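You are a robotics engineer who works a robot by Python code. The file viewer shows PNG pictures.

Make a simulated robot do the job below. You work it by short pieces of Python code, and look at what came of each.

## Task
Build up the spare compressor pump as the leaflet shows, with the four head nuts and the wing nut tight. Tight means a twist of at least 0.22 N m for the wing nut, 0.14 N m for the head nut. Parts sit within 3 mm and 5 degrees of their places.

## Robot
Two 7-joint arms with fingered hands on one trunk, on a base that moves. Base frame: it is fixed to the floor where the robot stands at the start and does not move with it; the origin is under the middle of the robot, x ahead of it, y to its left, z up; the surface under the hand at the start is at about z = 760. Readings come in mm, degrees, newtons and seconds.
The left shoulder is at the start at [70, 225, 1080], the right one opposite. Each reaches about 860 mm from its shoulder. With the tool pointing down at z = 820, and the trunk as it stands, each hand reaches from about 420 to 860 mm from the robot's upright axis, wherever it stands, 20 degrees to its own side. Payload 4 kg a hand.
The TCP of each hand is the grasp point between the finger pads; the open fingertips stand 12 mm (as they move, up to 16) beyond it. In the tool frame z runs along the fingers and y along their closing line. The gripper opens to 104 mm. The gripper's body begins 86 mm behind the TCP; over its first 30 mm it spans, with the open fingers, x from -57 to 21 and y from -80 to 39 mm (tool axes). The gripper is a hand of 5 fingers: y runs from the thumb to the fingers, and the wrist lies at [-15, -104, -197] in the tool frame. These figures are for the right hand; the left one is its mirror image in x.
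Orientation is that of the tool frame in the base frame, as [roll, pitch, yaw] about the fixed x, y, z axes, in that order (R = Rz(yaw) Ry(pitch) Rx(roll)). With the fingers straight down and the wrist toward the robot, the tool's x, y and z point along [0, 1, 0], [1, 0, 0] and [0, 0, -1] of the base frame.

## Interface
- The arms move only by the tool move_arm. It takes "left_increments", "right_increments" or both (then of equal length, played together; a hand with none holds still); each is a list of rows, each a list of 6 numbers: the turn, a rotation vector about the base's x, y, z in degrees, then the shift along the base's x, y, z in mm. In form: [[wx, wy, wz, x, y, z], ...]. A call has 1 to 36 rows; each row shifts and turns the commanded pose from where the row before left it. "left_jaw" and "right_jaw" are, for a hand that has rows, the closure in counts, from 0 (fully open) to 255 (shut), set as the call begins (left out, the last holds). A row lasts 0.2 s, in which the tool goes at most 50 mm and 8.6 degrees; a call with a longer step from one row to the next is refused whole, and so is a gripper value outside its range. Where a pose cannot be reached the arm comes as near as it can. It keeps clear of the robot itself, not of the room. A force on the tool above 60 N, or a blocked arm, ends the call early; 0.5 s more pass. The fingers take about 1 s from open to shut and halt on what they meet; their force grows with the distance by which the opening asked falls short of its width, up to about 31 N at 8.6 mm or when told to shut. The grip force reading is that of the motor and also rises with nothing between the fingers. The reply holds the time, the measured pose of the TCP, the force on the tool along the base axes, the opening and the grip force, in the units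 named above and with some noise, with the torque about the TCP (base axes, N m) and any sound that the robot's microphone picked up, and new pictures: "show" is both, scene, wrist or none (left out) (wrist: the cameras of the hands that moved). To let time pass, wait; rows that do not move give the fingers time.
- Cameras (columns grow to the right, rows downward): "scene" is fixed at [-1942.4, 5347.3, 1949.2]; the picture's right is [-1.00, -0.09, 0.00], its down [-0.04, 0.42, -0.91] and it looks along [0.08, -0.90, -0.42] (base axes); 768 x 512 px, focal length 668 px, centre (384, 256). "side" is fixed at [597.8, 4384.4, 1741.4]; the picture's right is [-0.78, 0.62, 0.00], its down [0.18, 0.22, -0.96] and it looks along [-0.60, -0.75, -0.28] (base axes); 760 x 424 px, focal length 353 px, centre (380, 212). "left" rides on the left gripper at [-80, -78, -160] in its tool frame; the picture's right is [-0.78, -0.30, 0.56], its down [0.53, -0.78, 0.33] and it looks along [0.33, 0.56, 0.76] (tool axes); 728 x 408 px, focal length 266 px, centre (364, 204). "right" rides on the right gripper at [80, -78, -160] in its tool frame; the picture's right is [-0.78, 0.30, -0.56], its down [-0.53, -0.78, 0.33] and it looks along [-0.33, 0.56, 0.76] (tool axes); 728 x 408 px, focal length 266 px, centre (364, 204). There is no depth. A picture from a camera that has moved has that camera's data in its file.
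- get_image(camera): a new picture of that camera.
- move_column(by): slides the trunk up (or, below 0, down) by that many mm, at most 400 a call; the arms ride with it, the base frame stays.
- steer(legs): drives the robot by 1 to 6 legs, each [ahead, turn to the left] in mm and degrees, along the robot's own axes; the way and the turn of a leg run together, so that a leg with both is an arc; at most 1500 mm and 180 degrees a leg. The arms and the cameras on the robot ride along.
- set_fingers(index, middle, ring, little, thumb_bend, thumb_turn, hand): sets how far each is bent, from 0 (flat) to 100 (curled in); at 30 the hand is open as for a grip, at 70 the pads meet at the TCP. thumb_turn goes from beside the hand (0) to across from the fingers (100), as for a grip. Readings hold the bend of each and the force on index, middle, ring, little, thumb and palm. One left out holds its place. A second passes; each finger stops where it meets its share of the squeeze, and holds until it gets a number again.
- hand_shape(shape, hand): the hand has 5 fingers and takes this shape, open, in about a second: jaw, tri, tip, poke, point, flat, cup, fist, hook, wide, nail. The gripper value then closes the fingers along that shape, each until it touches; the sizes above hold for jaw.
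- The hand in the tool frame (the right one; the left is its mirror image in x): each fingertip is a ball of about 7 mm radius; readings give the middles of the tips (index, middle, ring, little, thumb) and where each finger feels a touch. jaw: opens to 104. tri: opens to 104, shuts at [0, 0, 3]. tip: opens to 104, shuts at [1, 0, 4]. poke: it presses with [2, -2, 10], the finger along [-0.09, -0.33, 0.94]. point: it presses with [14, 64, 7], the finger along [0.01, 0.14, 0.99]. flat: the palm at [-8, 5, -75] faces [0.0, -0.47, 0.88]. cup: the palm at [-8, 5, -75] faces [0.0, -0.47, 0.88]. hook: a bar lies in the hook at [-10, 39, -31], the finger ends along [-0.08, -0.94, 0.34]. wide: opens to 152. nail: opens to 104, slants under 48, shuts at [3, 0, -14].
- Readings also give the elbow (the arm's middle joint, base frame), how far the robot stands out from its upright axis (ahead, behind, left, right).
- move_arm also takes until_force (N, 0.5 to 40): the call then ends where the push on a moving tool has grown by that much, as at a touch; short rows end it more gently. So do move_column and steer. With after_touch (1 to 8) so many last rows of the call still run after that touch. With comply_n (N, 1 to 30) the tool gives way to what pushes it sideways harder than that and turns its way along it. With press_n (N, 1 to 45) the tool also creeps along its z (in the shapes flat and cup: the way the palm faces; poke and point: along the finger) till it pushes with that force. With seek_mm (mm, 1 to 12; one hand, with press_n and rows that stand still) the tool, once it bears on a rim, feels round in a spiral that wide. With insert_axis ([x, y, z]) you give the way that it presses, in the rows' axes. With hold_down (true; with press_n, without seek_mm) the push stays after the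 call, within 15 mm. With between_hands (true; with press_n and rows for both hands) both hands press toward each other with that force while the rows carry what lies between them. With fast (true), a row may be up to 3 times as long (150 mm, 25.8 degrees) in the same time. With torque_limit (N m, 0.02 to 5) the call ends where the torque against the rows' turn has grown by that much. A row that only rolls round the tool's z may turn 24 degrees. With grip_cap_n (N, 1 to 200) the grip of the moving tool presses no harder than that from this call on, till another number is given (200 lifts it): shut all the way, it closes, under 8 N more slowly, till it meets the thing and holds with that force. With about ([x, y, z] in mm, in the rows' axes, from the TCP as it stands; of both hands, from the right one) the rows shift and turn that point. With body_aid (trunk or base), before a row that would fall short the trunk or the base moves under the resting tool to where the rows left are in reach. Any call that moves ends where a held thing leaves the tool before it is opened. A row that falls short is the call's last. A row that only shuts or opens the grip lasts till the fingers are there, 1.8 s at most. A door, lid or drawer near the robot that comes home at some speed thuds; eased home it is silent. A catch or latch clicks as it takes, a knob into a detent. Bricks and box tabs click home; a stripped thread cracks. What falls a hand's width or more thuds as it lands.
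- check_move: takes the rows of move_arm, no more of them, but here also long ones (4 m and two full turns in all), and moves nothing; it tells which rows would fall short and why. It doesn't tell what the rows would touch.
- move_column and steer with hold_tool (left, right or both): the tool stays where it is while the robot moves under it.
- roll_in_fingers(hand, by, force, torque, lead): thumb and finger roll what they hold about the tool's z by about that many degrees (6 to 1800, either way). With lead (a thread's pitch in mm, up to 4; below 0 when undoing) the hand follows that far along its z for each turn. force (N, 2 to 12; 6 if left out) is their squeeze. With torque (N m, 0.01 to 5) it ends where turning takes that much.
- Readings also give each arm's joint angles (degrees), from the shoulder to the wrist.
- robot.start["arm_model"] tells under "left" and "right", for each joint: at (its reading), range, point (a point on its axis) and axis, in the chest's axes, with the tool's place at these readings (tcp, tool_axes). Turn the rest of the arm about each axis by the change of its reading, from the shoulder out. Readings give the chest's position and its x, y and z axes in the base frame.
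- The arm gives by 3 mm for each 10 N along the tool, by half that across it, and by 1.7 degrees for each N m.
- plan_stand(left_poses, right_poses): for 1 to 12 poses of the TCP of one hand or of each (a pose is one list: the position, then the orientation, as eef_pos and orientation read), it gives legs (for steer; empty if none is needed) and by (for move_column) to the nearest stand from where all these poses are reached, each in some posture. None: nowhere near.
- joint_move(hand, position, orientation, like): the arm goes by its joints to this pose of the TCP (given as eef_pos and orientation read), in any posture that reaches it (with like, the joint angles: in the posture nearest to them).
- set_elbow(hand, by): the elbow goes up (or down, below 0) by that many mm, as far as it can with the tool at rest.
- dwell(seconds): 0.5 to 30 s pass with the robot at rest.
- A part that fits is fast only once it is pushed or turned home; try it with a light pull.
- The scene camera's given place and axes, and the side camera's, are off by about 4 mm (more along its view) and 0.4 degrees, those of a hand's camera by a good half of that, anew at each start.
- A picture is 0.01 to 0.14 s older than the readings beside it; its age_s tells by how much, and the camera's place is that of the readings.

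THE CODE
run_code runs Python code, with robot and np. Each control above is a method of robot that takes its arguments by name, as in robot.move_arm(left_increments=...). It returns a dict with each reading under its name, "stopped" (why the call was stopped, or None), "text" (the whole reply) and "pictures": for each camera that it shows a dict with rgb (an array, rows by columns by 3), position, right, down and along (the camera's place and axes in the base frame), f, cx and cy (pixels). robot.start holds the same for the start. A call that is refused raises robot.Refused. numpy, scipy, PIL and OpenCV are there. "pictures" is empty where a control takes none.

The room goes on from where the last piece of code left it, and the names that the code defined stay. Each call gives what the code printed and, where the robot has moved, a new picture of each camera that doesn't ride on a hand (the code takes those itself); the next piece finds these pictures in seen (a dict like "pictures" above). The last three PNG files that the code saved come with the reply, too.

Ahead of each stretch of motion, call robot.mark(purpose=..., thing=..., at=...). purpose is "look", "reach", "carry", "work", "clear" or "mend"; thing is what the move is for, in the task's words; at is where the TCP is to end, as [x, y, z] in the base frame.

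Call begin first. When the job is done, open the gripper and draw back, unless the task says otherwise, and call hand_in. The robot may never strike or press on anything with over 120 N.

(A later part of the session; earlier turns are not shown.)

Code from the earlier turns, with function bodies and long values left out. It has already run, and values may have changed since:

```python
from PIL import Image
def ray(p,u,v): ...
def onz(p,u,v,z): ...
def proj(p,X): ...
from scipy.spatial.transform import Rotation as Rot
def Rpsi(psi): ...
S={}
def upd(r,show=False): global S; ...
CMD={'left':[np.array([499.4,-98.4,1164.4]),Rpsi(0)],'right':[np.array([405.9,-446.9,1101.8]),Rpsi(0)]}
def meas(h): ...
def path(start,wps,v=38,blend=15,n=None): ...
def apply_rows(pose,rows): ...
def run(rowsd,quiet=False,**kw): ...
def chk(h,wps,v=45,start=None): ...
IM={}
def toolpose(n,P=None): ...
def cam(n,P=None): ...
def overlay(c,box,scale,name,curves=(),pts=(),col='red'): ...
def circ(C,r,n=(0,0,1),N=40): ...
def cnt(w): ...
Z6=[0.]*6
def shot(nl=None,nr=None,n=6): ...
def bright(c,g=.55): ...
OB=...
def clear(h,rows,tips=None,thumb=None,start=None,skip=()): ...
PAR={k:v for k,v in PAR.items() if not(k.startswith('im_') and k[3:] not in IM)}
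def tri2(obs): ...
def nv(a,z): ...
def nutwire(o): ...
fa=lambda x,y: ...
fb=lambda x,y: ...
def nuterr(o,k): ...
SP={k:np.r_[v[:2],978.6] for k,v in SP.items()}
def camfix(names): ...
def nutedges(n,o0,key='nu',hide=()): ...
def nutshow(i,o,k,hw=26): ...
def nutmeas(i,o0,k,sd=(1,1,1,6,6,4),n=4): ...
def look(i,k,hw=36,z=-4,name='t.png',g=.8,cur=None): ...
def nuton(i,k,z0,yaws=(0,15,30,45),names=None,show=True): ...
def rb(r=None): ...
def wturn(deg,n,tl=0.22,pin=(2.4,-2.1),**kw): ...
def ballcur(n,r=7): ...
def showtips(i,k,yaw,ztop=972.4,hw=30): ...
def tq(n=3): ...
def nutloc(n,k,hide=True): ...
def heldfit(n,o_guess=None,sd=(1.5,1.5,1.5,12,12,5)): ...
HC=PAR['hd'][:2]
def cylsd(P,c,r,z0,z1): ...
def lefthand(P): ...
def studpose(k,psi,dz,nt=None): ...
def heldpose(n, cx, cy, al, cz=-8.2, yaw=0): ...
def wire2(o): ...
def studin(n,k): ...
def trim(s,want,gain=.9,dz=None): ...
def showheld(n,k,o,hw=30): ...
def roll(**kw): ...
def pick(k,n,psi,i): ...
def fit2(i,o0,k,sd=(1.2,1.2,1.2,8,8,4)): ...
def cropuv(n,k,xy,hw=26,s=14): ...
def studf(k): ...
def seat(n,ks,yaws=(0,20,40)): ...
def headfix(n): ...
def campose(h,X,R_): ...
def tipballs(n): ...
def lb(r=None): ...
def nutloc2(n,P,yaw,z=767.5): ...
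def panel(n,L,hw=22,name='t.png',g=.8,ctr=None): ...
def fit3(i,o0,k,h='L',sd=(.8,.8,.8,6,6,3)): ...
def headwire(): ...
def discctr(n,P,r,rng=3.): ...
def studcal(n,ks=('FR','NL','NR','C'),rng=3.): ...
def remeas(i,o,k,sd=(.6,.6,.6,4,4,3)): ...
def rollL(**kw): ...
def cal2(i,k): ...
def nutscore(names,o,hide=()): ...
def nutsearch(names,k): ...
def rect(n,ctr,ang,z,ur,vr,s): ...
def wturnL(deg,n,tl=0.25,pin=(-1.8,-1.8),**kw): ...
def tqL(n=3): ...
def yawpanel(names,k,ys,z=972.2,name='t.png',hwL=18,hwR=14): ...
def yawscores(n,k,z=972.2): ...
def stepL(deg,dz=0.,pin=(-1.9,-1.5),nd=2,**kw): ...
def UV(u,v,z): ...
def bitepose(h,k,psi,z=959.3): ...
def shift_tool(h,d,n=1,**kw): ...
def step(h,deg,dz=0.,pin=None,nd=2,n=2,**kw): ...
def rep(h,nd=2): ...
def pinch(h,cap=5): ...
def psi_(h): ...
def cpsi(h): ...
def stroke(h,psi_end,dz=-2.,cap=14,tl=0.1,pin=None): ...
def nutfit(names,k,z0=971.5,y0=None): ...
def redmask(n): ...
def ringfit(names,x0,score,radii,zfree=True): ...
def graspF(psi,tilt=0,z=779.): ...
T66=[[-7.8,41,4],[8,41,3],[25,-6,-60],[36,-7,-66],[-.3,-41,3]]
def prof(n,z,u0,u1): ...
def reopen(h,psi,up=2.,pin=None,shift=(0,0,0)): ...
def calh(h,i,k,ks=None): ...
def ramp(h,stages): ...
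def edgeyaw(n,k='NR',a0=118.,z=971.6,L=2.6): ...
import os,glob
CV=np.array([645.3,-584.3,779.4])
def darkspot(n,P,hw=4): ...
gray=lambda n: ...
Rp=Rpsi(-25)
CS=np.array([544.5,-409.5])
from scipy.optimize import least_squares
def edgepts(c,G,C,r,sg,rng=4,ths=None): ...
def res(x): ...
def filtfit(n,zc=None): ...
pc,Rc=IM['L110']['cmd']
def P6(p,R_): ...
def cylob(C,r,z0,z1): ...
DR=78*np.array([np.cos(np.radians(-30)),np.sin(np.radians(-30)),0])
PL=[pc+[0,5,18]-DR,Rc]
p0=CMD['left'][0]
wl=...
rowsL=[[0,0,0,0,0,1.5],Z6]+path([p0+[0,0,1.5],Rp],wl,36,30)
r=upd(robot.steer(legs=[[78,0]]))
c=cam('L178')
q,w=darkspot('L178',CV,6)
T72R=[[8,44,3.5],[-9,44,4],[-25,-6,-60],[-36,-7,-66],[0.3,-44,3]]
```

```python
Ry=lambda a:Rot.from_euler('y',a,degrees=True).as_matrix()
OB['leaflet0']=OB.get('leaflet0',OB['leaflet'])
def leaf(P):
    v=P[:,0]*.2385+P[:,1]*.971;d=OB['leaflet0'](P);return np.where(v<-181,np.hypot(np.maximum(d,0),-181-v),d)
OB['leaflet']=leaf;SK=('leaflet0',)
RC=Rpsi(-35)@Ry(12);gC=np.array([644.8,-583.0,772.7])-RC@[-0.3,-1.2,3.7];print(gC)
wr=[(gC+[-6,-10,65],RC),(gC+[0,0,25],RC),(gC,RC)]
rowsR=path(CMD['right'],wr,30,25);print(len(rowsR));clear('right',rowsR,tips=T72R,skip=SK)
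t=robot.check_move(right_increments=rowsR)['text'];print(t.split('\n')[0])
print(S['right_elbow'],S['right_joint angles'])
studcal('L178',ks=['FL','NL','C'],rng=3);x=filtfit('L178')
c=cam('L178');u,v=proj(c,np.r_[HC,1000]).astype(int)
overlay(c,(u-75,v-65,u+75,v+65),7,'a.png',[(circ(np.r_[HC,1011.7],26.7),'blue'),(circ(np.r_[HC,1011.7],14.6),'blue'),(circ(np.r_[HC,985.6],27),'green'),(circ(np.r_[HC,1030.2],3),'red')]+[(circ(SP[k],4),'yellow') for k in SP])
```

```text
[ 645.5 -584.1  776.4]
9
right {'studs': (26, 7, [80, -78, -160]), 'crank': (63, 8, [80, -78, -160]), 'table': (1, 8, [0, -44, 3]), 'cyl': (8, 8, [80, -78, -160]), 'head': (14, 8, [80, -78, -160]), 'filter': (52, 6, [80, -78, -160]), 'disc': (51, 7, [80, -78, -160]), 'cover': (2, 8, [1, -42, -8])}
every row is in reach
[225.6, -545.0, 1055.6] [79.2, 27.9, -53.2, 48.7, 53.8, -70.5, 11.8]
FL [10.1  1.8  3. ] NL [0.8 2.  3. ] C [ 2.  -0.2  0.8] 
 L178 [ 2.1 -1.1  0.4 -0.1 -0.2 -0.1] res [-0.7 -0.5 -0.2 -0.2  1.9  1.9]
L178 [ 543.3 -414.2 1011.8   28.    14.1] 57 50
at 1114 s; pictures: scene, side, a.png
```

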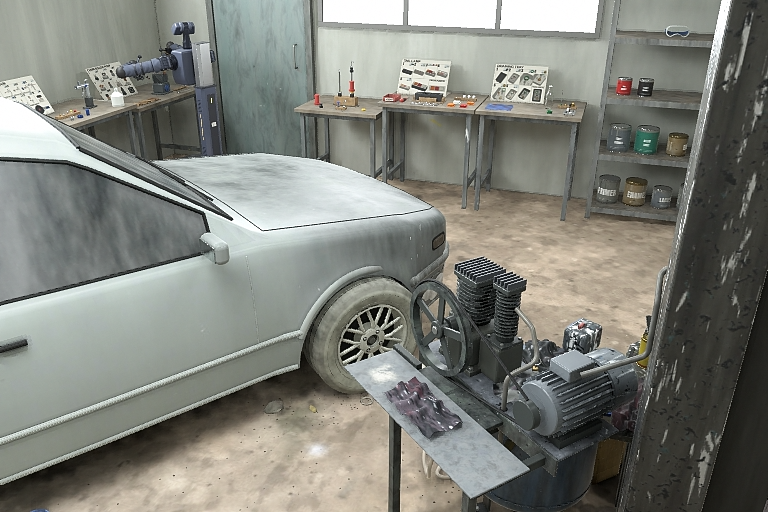

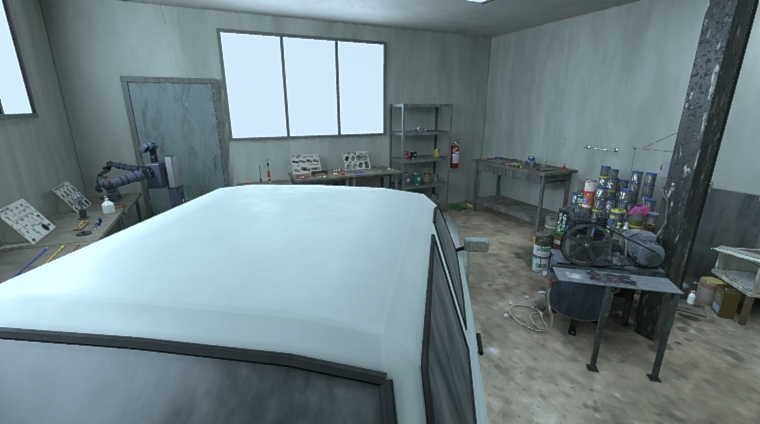

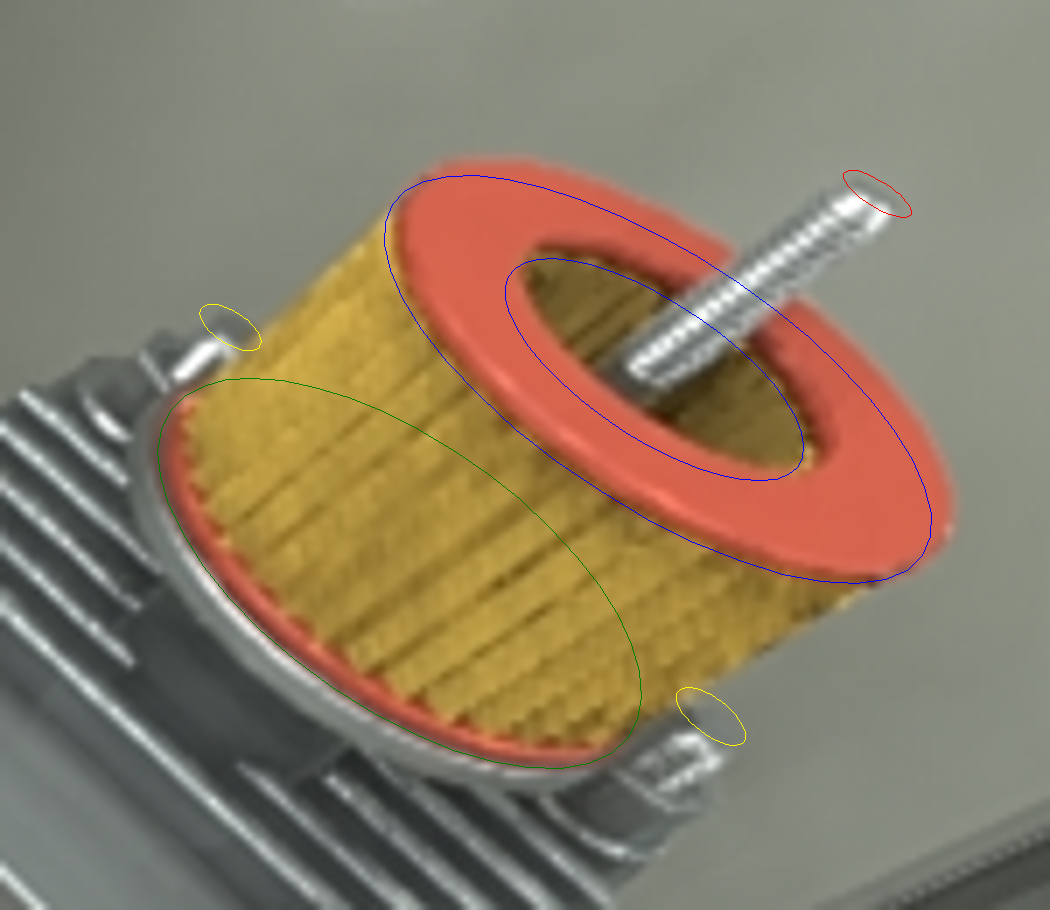

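```python
def ringpose(n,C0,ro=26.7,ri=14.6,free_r=False,tho=None):
    c=cam(n);I=c['rgb'].astype(float);G=I[...,0]-I[...,1];x=np.r_[C0,0,0]
    for it in range(2):
        Eo=edgepts(c,G,x[:3],ro,1,3.5,tho);Ei=edgepts(c,G,x[:3],ri,-1,3.5);Eo=Eo[Eo[:,2]>10];Ei=Ei[Ei[:,2]>10]
        def res(x):
            nn=np.array([x[3],x[4],1.]);o=c['position'];out=[]
            for E_,r_ in((Eo,ro),(Ei,ri)):
                D=np.array([ray(c,*e[3:]) for e in E_]);P=o+D*(((x[:3]-o)@nn)/(D@nn))[:,None];Q=x[:3]+(P-x[:3])*(r_/np.linalg.norm(P-x[:3],axis=1))[:,None]
                out.append(np.linalg.norm(proj(c,Q)-E_[:,3:],axis=1)*np.sign(np.linalg.norm(P-x[:3],axis=1)-r_))
            return np.concatenate(out)
        f=least_squares(res,x,loss='soft_l1',f_scale=.4);x=f.x
    p,R_=toolpose(n);print(n,np.round(x[:3],1),'tilt',np.round(np.degrees(x[3:]),1),'in tool',np.round((x[:3]-p)@R_,1),'rms %.2f'%np.sqrt(np.mean(f.fun**2)));return x
ringpose('L175',[547.6,-409.4,1025.3]);ringpose('L177',[545.2,-410.1,1012]);ringpose('L174',[758.6,-125,787]);ringpose('L173',[758.6,-125,787])
x=ringpose('L178',[544,-411,1013.5],tho=np.radians(np.arange(170,360,5)))
c=cam('L178');u,v=proj(c,np.r_[HC,1000]).astype(int)
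overlay(c,(u-75,v-65,u+75,v+65),7,'a.png',[(circ(np.r_[HC,1013.7],26.9),'blue'),(circ(np.r_[HC,1013.7],14.6),'blue'),(circ(np.r_[HC,985.8],26.9),'green'),(circ(np.r_[HC,1029.5],3),'red')])
```

```text
L175 [ 548.7 -408.9 1023.9] tilt [ 0.2 -0. ] in tool [ 2.6 -0.3 -6.9] rms 0.91
L177 [ 545.5 -410.  1011.4] tilt [-0.8 -1.2] in tool [ 2.3 -0.2 -7.4] rms 0.88
L174 [ 758.9 -125.4  788.6] tilt [0.5 0.3] in tool [ 1.8 -2.3 -8.1] rms 0.56
L173 [ 759.  -124.4  787.7] tilt [-0.2 -0.1] in tool [-5.2  5.8 79.1] rms 0.16
L178 [ 543.8 -411.7 1013.1] tilt [-0.2  0.4] in tool [-187.4   10.9   47.2] rms 1.04
at 1114 s; pictures: a.png
```

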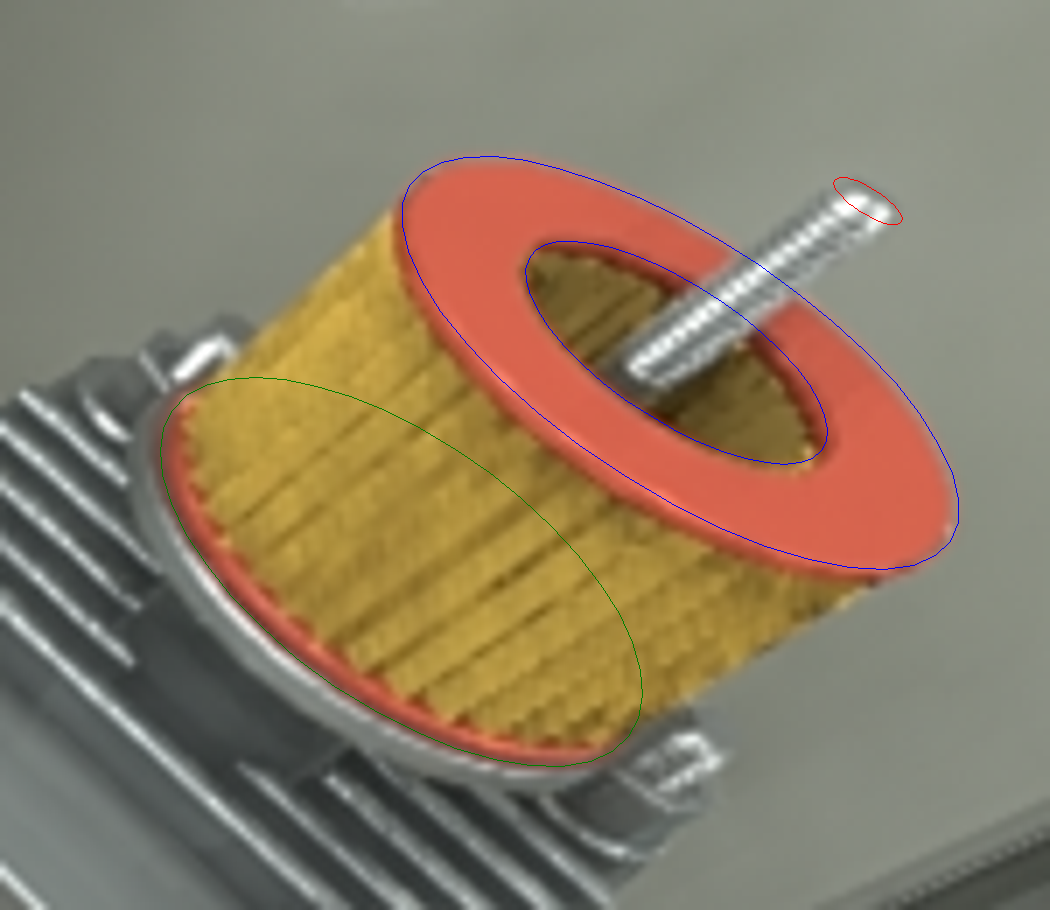

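```python
OB['filter']=cylob(CS,27,985,1014)
for psi,al in ((-40,12),(-45,12),(-50,14),(-45,15)):
    RC=Rpsi(psi)@Ry(al);gC=np.array([644.8,-583.0,772.9])-RC@[-0.3,-1.2,3.7]
    wr=[(gC+[-6,-14,65],RC),(gC+[0,0,25],RC),(gC,RC)]
    rowsR=path(CMD['right'],wr,30,25);print(psi,al,end=' ');clear('right',rowsR,tips=T72R,skip=SK+('table','cover'))
    print(robot.check_move(right_increments=rowsR)['text'].split('\n')[0],'wrist',np.round(gC+RC@[-15,-104,-197]))
```

```text
-40 12 right {'studs': (28, 8, [80, -78, -160]), 'crank': (60, 8, [-15, -50, -130]), 'cyl': (11, 8, [80, -78, -160]), 'head': (17, 8, [80, -78, -160]), 'filter': (55, 7, [80, -78, -160]), 'disc': (53, 7, [80, -78, -160])}
every row is in reach wrist [ 530. -560.  966.]
-45 12 right {'studs': (32, 8, [80, -78, -160]), 'crank': (55, 8, [-15, -50, -130]), 'cyl': (15, 8, [80, -78, -160]), 'head': (21, 8, [80, -78, -160]), 'filter': (57, 6, [80, -78, -160]), 'disc': (55, 7, [-15, -104, -197])}
every row is in reach wrist [ 532. -550.  966.]
-50 14 right {'studs': (36, 8, [80, -78, -160]), 'crank': (52, 8, [-15, -50, -130]), 'cyl': (19, 8, [80, -78, -160]), 'head': (25, 8, [80, -78, -160]), 'filter': (53, 8, [-15, -104, -197]), 'disc': (50, 7, [-15, -104, -197])}
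every row is in reach wrist [ 531. -545.  964.]
-45 15 right {'studs': (32, 8, [80, -78, -160]), 'crank': (59, 8, [-15, -50, -130]), 'cyl': (15, 8, [80, -78, -160]), 'head': (20, 8, [80, -78, -160]), 'filter': (58, 6, [80, -78, -160]), 'disc': (57, 7, [80, -78, -160])}
every row is in reach wrist [ 525. -557.  963.]
at 1114 s; pictures: scene, side
```

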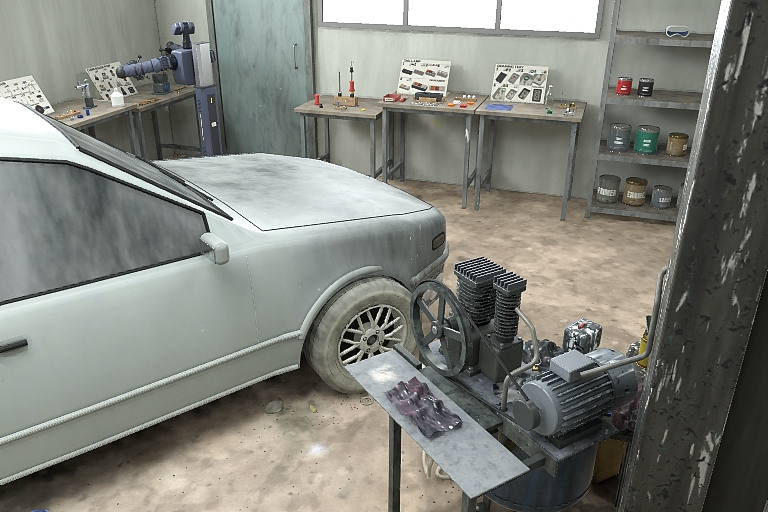

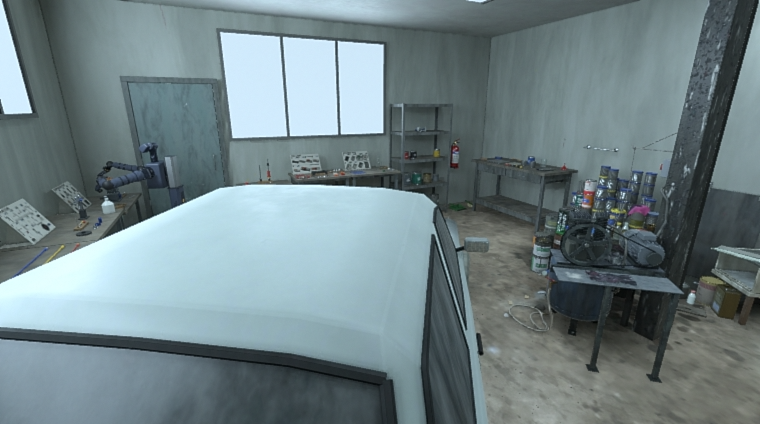

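```python
RC=Rpsi(-46)@Ry(13);gC=np.array([644.8,-583.0,772.9])-RC@[-0.3,-1.2,3.7]
robot.mark(purpose='reach',thing='cover',at=[float(x) for x in gC])
upd(robot.hand_shape(shape='tri',hand='right'))
wr=[(gC+[-6,-14,70],RC),(gC+[0,0,24],RC)]
run({'right':path(CMD['right'],wr,30,25)},right_jaw=cnt(73))
print(S['right_fingertips'])
shot(nl='L179',nr='R179',n=6)
c=cam('R179');q,w=darkspot('R179',CV,6);Pc=onz(c,*q,779.4);p,R_=toolpose('R179');print('cover',Pc,'rel. to TCP',Pc-p,'planned',np.array([644.8,-583,779.4])-CMD['right'][0])
Image.fromarray(bright(cam('L179'),.8)['rgb']).resize((1456,816),Image.BICUBIC).save('a.png')
u,v=proj(c,CV).astype(int);overlay(bright(c,.7),(u-90,v-90,u+90,v+90),5,'b.png',[(circ(Pc,30),'red'),(circ(Pc-[0,0,18.4],30),'yellow')])
```

```text
right t 1117.2 pos [647.8, -583.3, 798.3] cmd [ 645.2 -584.2  800.6] rpy [179.9, -12.9, 44.5] F [1.0, -0.6, -0.5] T [0.02, -0.02, -0.04] 
  w 72.5 gf 0.1 [0.0, 0.0, 0.0, 0.0, 0.0, 0.0] q [61.6, 23.8, -53.4, 61.1, 37.6, -61.7, 50.3] el [223.7, -516.8, 964.4] chest z 1099.3
  >> right joints allow a turn about the tool's z of: [60.0, -70.0]
[[7.8, 43.8, 2.6], [-9.1, 43.6, 3.3], [-24.5, -6.9, -56.0], [-37.3, -7.5, -62.1], [-0.7, -44.7, 2.9]]
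cover [ 645.7 -583.7  779.4] rel. to TCP [ -2.    0.1 -19.1] planned [ -0.4   1.2 -21.2]
at 1117 s; pictures: scene, side, a.png, b.png
```

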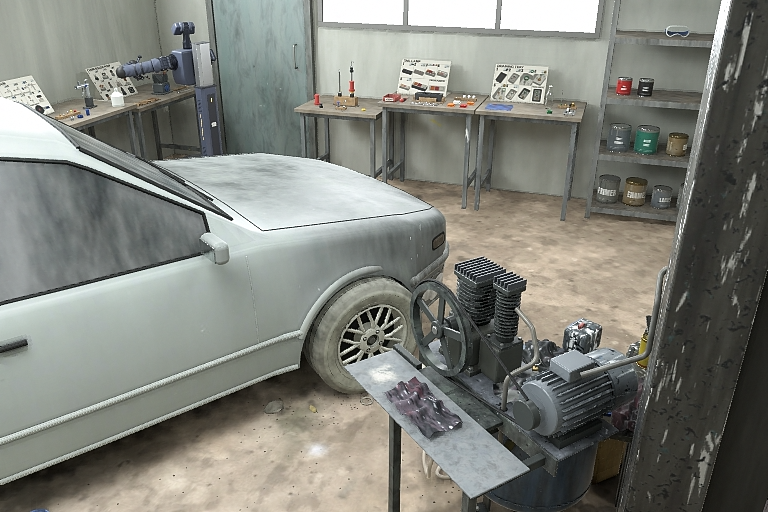

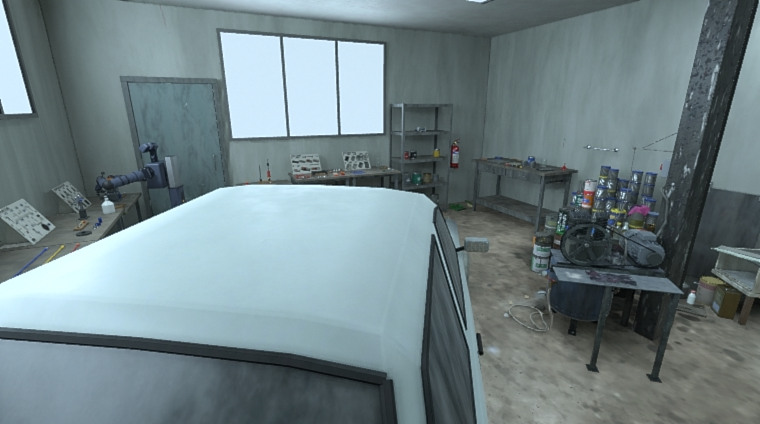

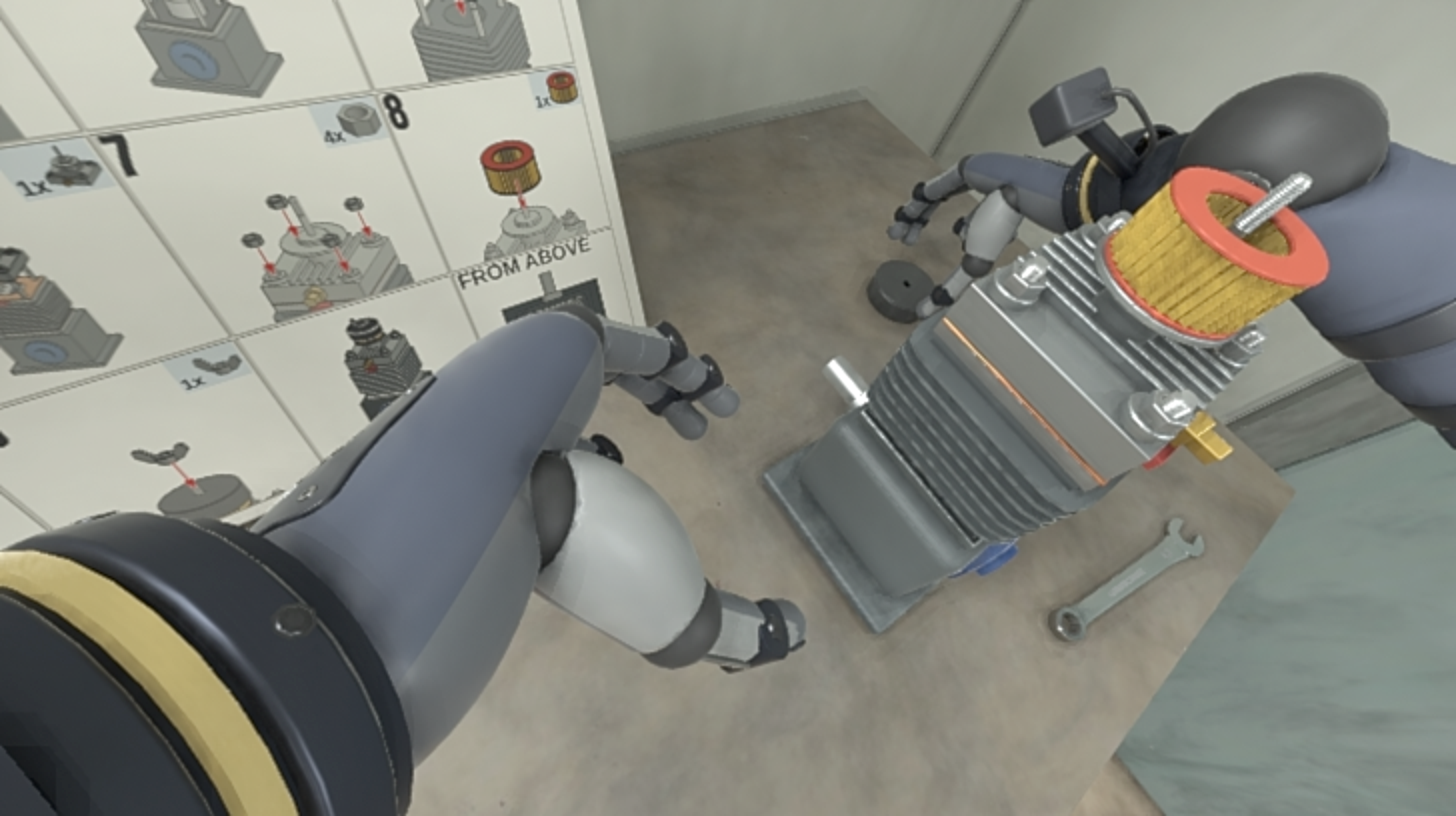

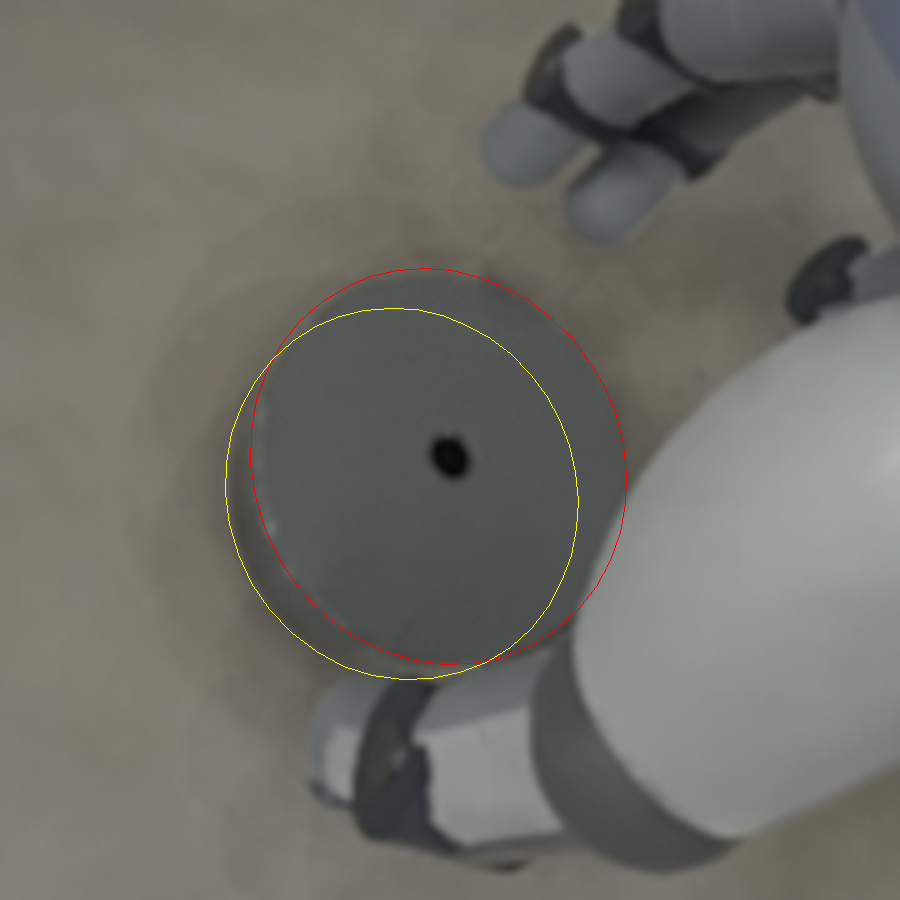

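```python
CMD['right']=meas('right')
run({'right':[[0,0,0,-0.7,-0.5,-7],[0,0,0,-0.7,-0.5,-8],[0,0,0,0,0,-5],[0,0,0,0,0,-2]]})
run({'right':[Z6]*2},quiet=True,right_jaw=255,grip_cap_n=9)
for i in range(4):
    if min(S['right_finger forces'][4],S['right_finger forces'][0]+S['right_finger forces'][1])>6: break
    upd(robot.dwell(seconds=0.5))
rb();print(S['right_fingertips'])
shot(nr='R180',n=8)
c=cam('R180');q,w=darkspot('R180',CV,8);Pc=onz(c,*q,779.4);p,R_=toolpose('R180');print('hole',Pc,'in tool',(Pc-p)@R_,'px',q)
u,v=q.astype(int);overlay(bright(c,.7),(u-90,v-90,u+90,v+90),5,'b.png',[(circ(Pc,30),'red'),(circ(Pc-[0,0,18.4],30),'yellow')])
```

```text
right t 1118.2 pos [645.1, -586.0, 776.6] cmd [ 646.4 -584.3  776.3] rpy [179.9, -12.9, 44.5] F [0.7, 0.0, 0.2] T [0.04, -0.01, 0.02] 
  w 72.5 gf 0.0 [0.2, 0.0, 0.1, 0.1, 0.0, 0.1] q [60.6, 23.7, -54.9, 59.2, 37.7, -58.5, 50.5] el [220.6, -513.8, 956.8] chest z 1099.8
  >> right joints allow a turn about the tool's z of: [60.0, -60.0]
  >> left_mean force: [-0.22, 0.3, 0.0] | right_mean force: [0.05, 0.2, -0.12] | right_touch: [[7.1, 28.6, 4.6], [-8.2, 27.8, 4.4], -, -, [-0.4, -29.0, 2.8]] | right joints allow a turn about the tool's z of: [60.0, -60.0]
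t 1119.7 pos [645.1, -585.8, 776.6] yaw [179.9, -12.9, 44.5] F [0.5, -0.3, -0.6] T [0.01, 0.01, -0.01] w 52.5 gf 8.6 [4.3, 4.2, 0.1, 0.0, 8.2, 0.0] 
   tips [9.4, 33.4, 3.9] [0.7, -33.7, 2.8] touch [[7.1, 28.6, 4.6], [-8.2, 27.8, 4.4], None, None, [-0.4, -29.0, 2.8]] None
[[9.4, 33.4, 3.9], [-8.5, 33.0, 4.2], [-25.1, -7.5, -58.6], [-35.6, -7.7, -64.2], [0.7, -33.7, 2.8]]
hole [ 644.9 -585.4  779.4] in tool [ 0.7 -1.1 -3.4] px [362. 255.]
at 1120 s; pictures: scene, side, b.png
```

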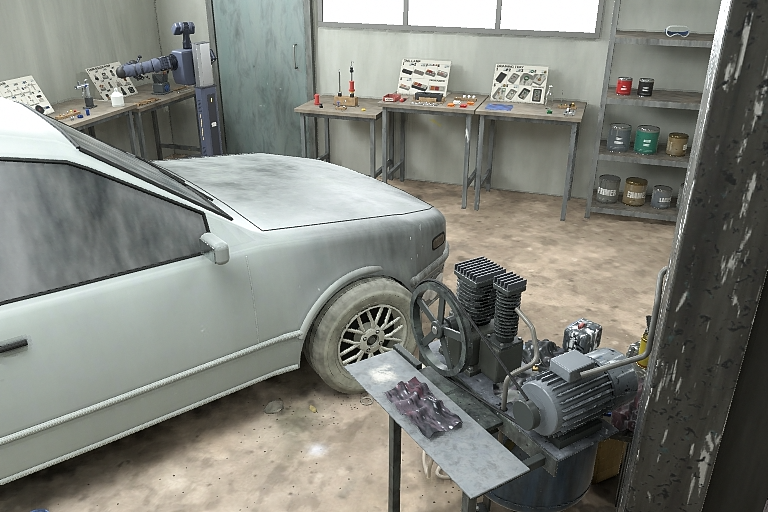

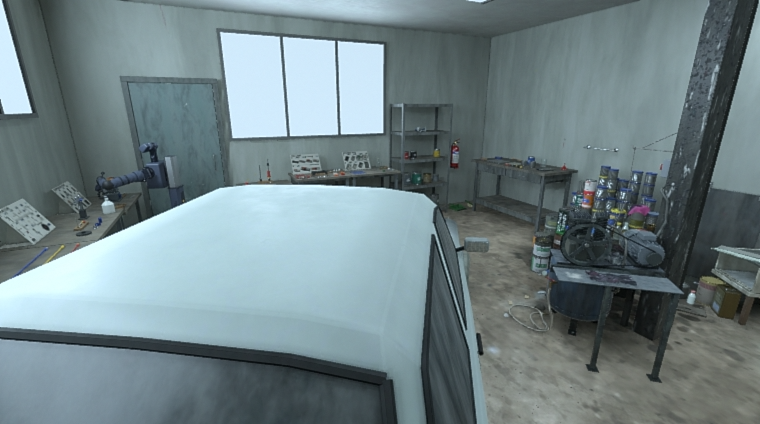

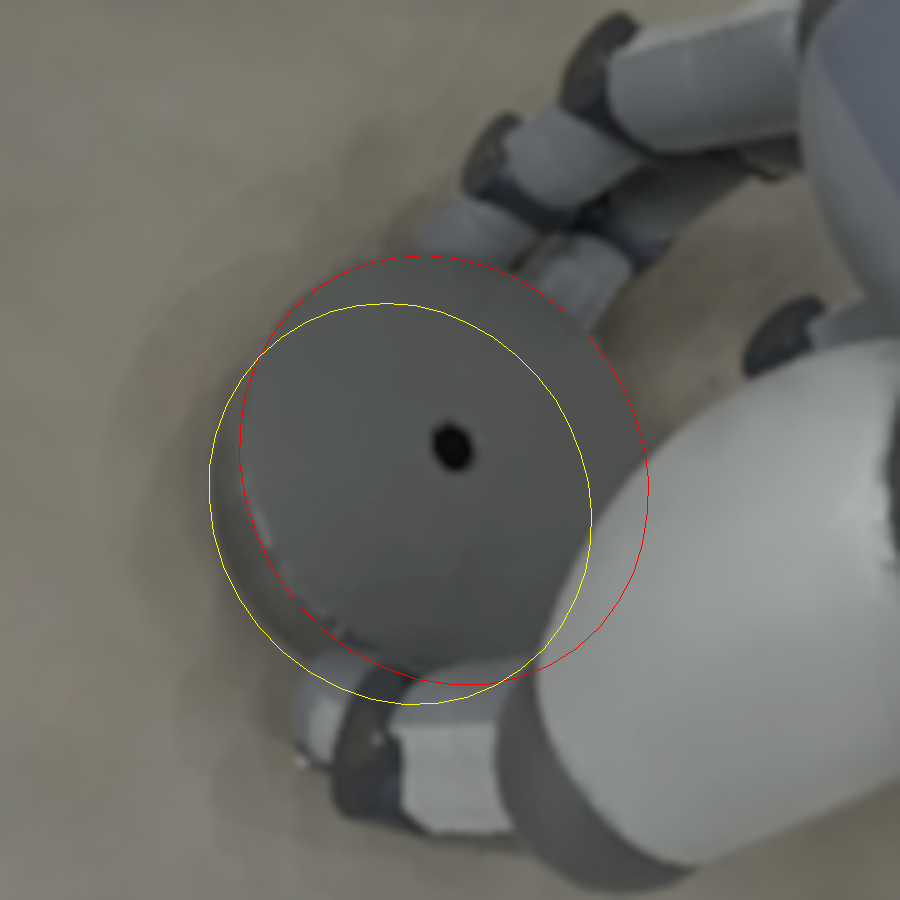

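```python
HIN=np.array([0.6,-0.5,-3.2]);RCm=meas('right')[1];print(np.round(Rot.from_matrix(RCm@RC.T).as_rotvec(degrees=True),2))
Rh=CMD['right'][1]
tgt=np.r_[CS,1059.5]-Rh@HIN;p0=CMD['right'][0]
wr=[(p0+[0,-6,70],Rh),(np.array([600,-540,1035.]),Rh),(tgt+[8,-20,14],Rh),(tgt,Rh)]
rowsR=path(CMD['right'],wr,38,35);print(len(rowsR));clear('right',rowsR,skip=SK+('table','cover'))
print(robot.check_move(right_increments=rowsR)['text'].split('\n')[0])
pose=CMD['right']
for r_ in rowsR:
    pose=apply_rows(pose,[r_]);b=pose[0]+pose[1]@HIN-[0,0,18.4]
    if np.linalg.norm(b[:2]-CS)<150: print(np.round(b-np.r_[CS,1030.2]),end=' ')
```

```text
[-0.1  0.   0.5]
13
right {'studs': (33, 0, [80, -78, -160]), 'crank': (58, 0, [-15, -50, -130]), 'cyl': (18, 0, [80, -78, -160]), 'head': (17, 11, [1, -34, 3]), 'filter': (29, 10, [1, -34, 3]), 'cstud': (17, 11, [1, -34, 3]), 'disc': (56, 1, [80, -78, -160])}
every row is in reach
[  56. -126.  -26.] [  43. -101.   -4.] [ 29. -70.   8.] [ 16. -37.  14.] [  5. -11.  13.] [ 0. -0. 11.]
at 1120 s; pictures: scene, side
```

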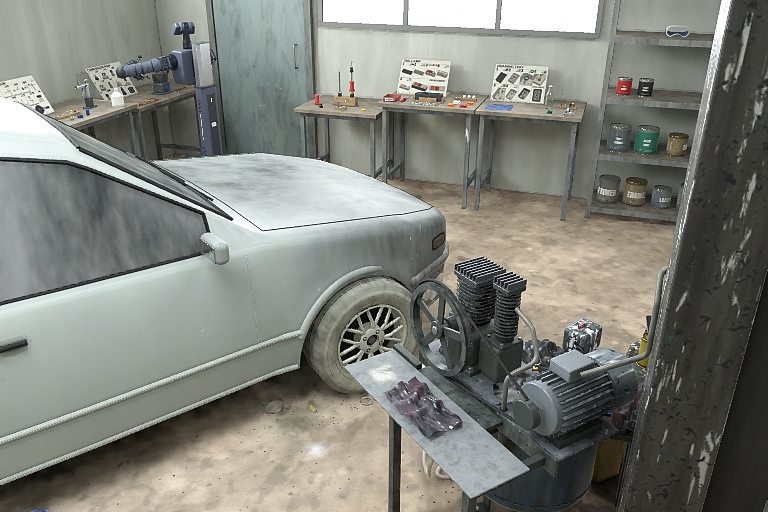

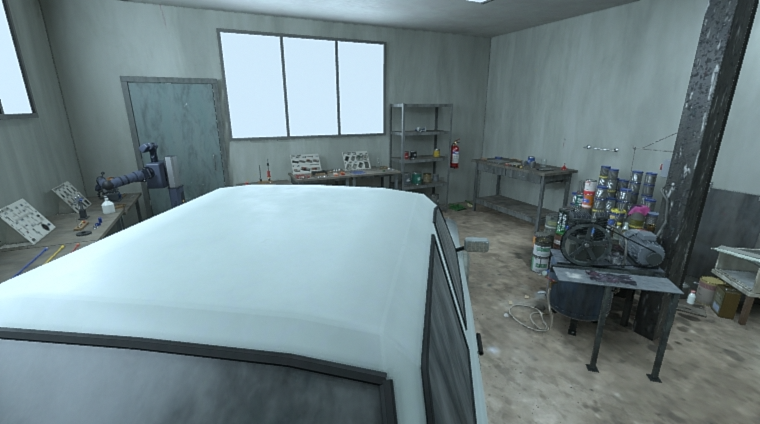

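```python
robot.mark(purpose='carry',thing='cover',at=[float(tgt[0]),float(tgt[1]),1013.])
run({'right':rowsR});print(S['right_finger forces'],S.get('right_touch'))
shot(nl='L181',nr='R181',n=8)
W_=Image.new('RGB',(1800,900))
for j,n in enumerate(['L181','R181']):
    c=cam(n);p,R_=toolpose('R181');hb=p+R_@HIN
    u,v=proj(c,np.r_[HC,1025]).astype(int);u=min(u,728-90);v=max(v,90)
    overlay(bright(c,.8),(u-90,v-90,u+90,v+90),5,'t.png',[(circ(hb,29.5),'red'),(circ(hb,3.5),'red'),(circ(hb-[0,0,18.4],29.5),'yellow'),(circ(np.r_[HC,1013.6],26.9),'blue'),(circ(np.r_[HC,1029.8],3),'blue')]+[(circ(SP[k],4),'green') for k in SP]);W_.paste(Image.open('t.png'),(900*j,0))
W_.save('a.png');os.remove('t.png')
```

```text
right t 1122.8 pos [543.9, -411.0, 1056.3] cmd [ 544.9 -409.8 1056.2] rpy [179.8, -12.9, 44.5] F [0.8, -0.3, -1.1] T [-0.02, 0.01, -0.04] 
  w 51.5 gf 8.8 [4.5, 4.3, 0.0, 0.0, 8.8, 0.1] q [84.4, 28.8, -55.7, 104.2, 54.1, -105.1, 78.6] el [228.2, -547.5, 1082.4] chest z 1099.6
  >> right_touch: [[7.6, 27.4, 3.5], [-8.0, 28.2, 3.3], -, -, [0.2, -29.5, 3.1]] | right joints allow a turn about the tool's z of: [130.0, -170.0]
[4.5, 4.3, 0.0, 0.0, 8.8, 0.1] [[7.6, 27.4, 3.5], [-8.0, 28.2, 3.3], None, None, [0.2, -29.5, 3.1]]
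at 1123 s; pictures: scene, side, a.png
```

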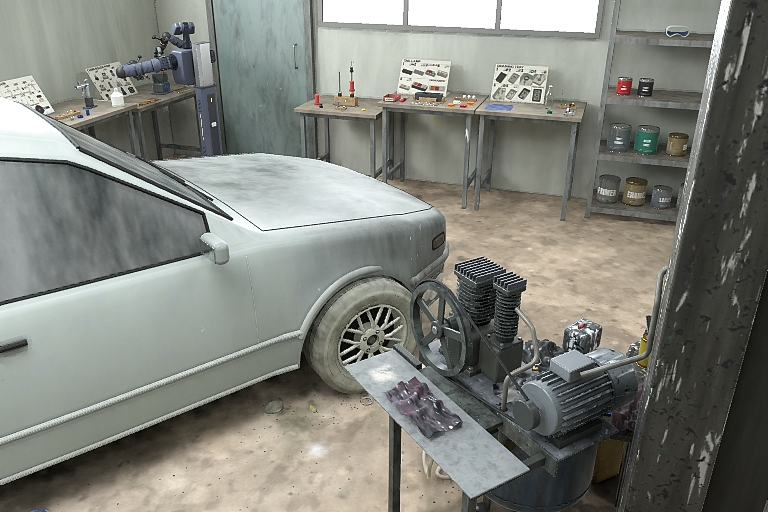

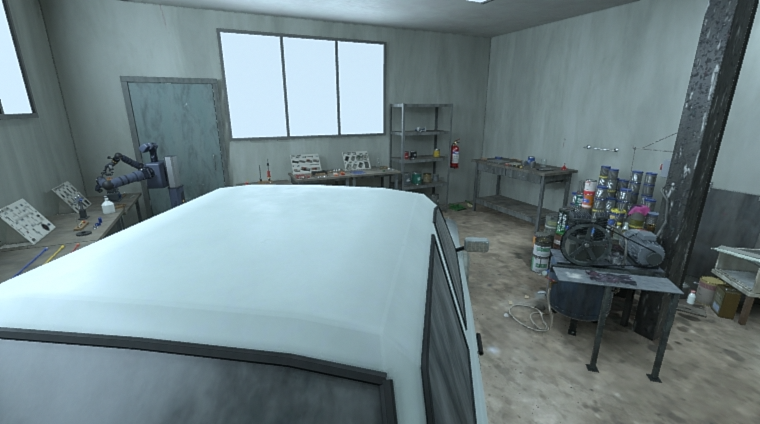

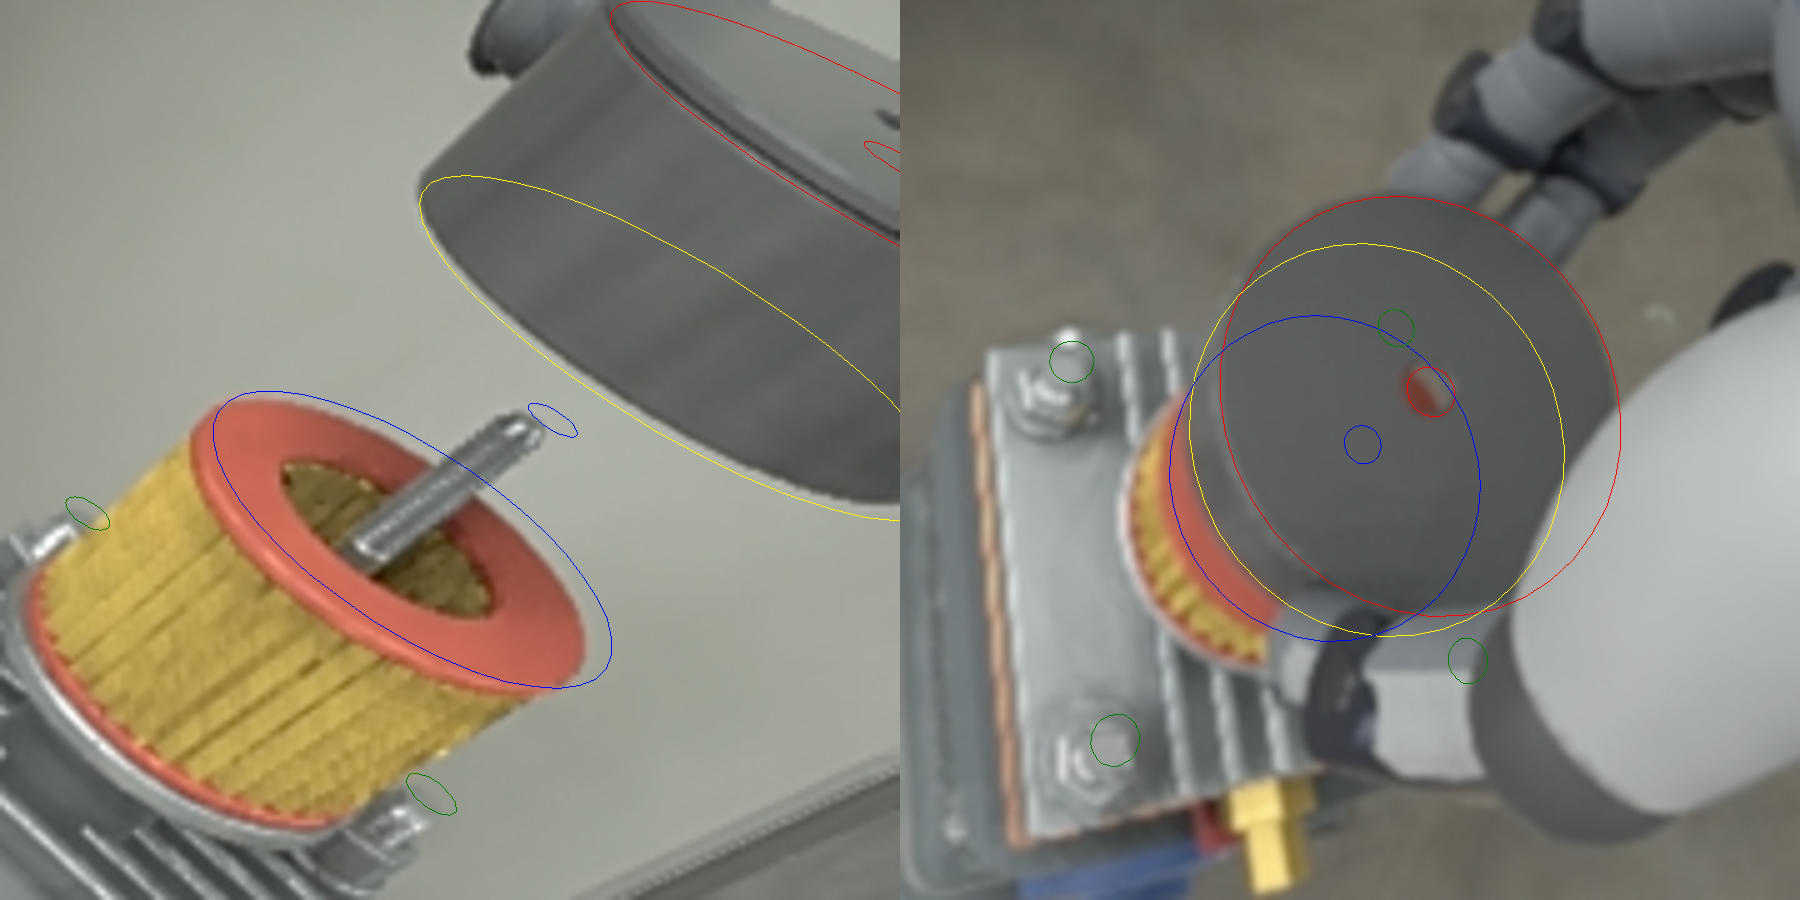

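```python
def calring(n,prior=(0,-1,0),studs=(),tho=None):
    d0=IM[n]['d'].copy()
    for it in range(3):
        c=cam(n);I=c['rgb'].astype(float);G=I[...,0]-I[...,1];C=np.r_[HC,1013.5];rg=5 if it==0 else 2
        Eo=edgepts(c,G,C,26.8,1,rg,np.radians(np.arange(185,335,5)) if tho is None else tho);Ei=edgepts(c,G,C,14.6,-1,rg,np.radians(np.arange(10,170,5)));Eo=Eo[Eo[:,2]>10];Ei=Ei[Ei[:,2]>10]
        Eb=edgepts(c,G,np.r_[HC,985.8],26.9,1,rg,np.radians(np.arange(15,150,5)));Eb=Eb[Eb[:,2]>6]
        def f(d):
            Q=dict(PAR);Q['im_'+n]=d;c=cam(n,Q);out=[]
            for E_,r_,z in((Eo,26.8,1013.5),(Ei,14.6,1013.5),(Eb,26.9,985.8)):
                P=np.array([onz(c,*e[3:],z) for e in E_]);rr=np.linalg.norm(P[:,:2]-HC,axis=1);Qq=np.c_[HC+(P[:,:2]-HC)*(r_/rr)[:,None],np.full(len(P),z)]
                U=proj(c,Qq);t=np.arctan2(Qq[:,1]-HC[1],Qq[:,0]-HC[0]);T_=proj(c,Qq+np.c_[-np.sin(t),np.cos(t),0*t]*.1)-U;N_=np.c_[-T_[:,1],T_[:,0]]/np.linalg.norm(T_,axis=1)[:,None]
                out.append(((E_[:,3:]-U)*N_).sum(1)/.8)
            return np.r_[np.concatenate(out),(d-[*prior,0,0,0])/[1.5,1.5,1.5,.2,.2,.2]]
        s=least_squares(f,IM[n]['d'].copy(),loss='soft_l1');IM[n]['d']=s.x
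    print(n,np.round(s.x,2),len(Eo),len(Ei),len(Eb),'rms %.2f'%np.sqrt(np.mean(s.fun**2)))
IM['L181']['d']=IM['L178']['d'].copy();calring('L181')
IM['R181']['d']=np.array([0,-1.,0,0,0,0]);studcal('R181',ks=['FL','NL'],rng=4)
c=cam('R181');p,R_=toolpose('R181');print('hole via R',onz(c,362,255,(p+R_@HIN)[2]),p+R_@HIN)
c=cam('L181');hb=p+R_@HIN
overlay(bright(c,.8),(528,0,728,190),7,'a.png',[(circ(hb,29.5),'red'),(circ(hb,3.5),'red'),(circ(hb-[0,0,18.4],29.5),'yellow'),(circ(np.r_[HC,1013.6],26.9),'blue'),(circ(np.r_[HC,1029.8],3),'blue'),(np.array([np.r_[HC,1010],np.r_[HC,1065]]),'blue')]+[(circ(SP[k],4),'green') for k in SP])
```

```text
L181 [-0.6  1.2  1.5 -0.2  0.1 -0.1] 25 32 27 rms 0.40
FL [ 7.8 -1.   2.6] NL [ 6.7 -1.4  2.4] 
 R181 [ 1.3 -2.4  1.1 -0.  -0.   0. ] res [-0.1 -0.4  0.2  0.1]
hole via R [ 544.8 -412.4 1060.7] [ 545.2 -412.8 1060.7]
at 1123 s; pictures: a.png
```

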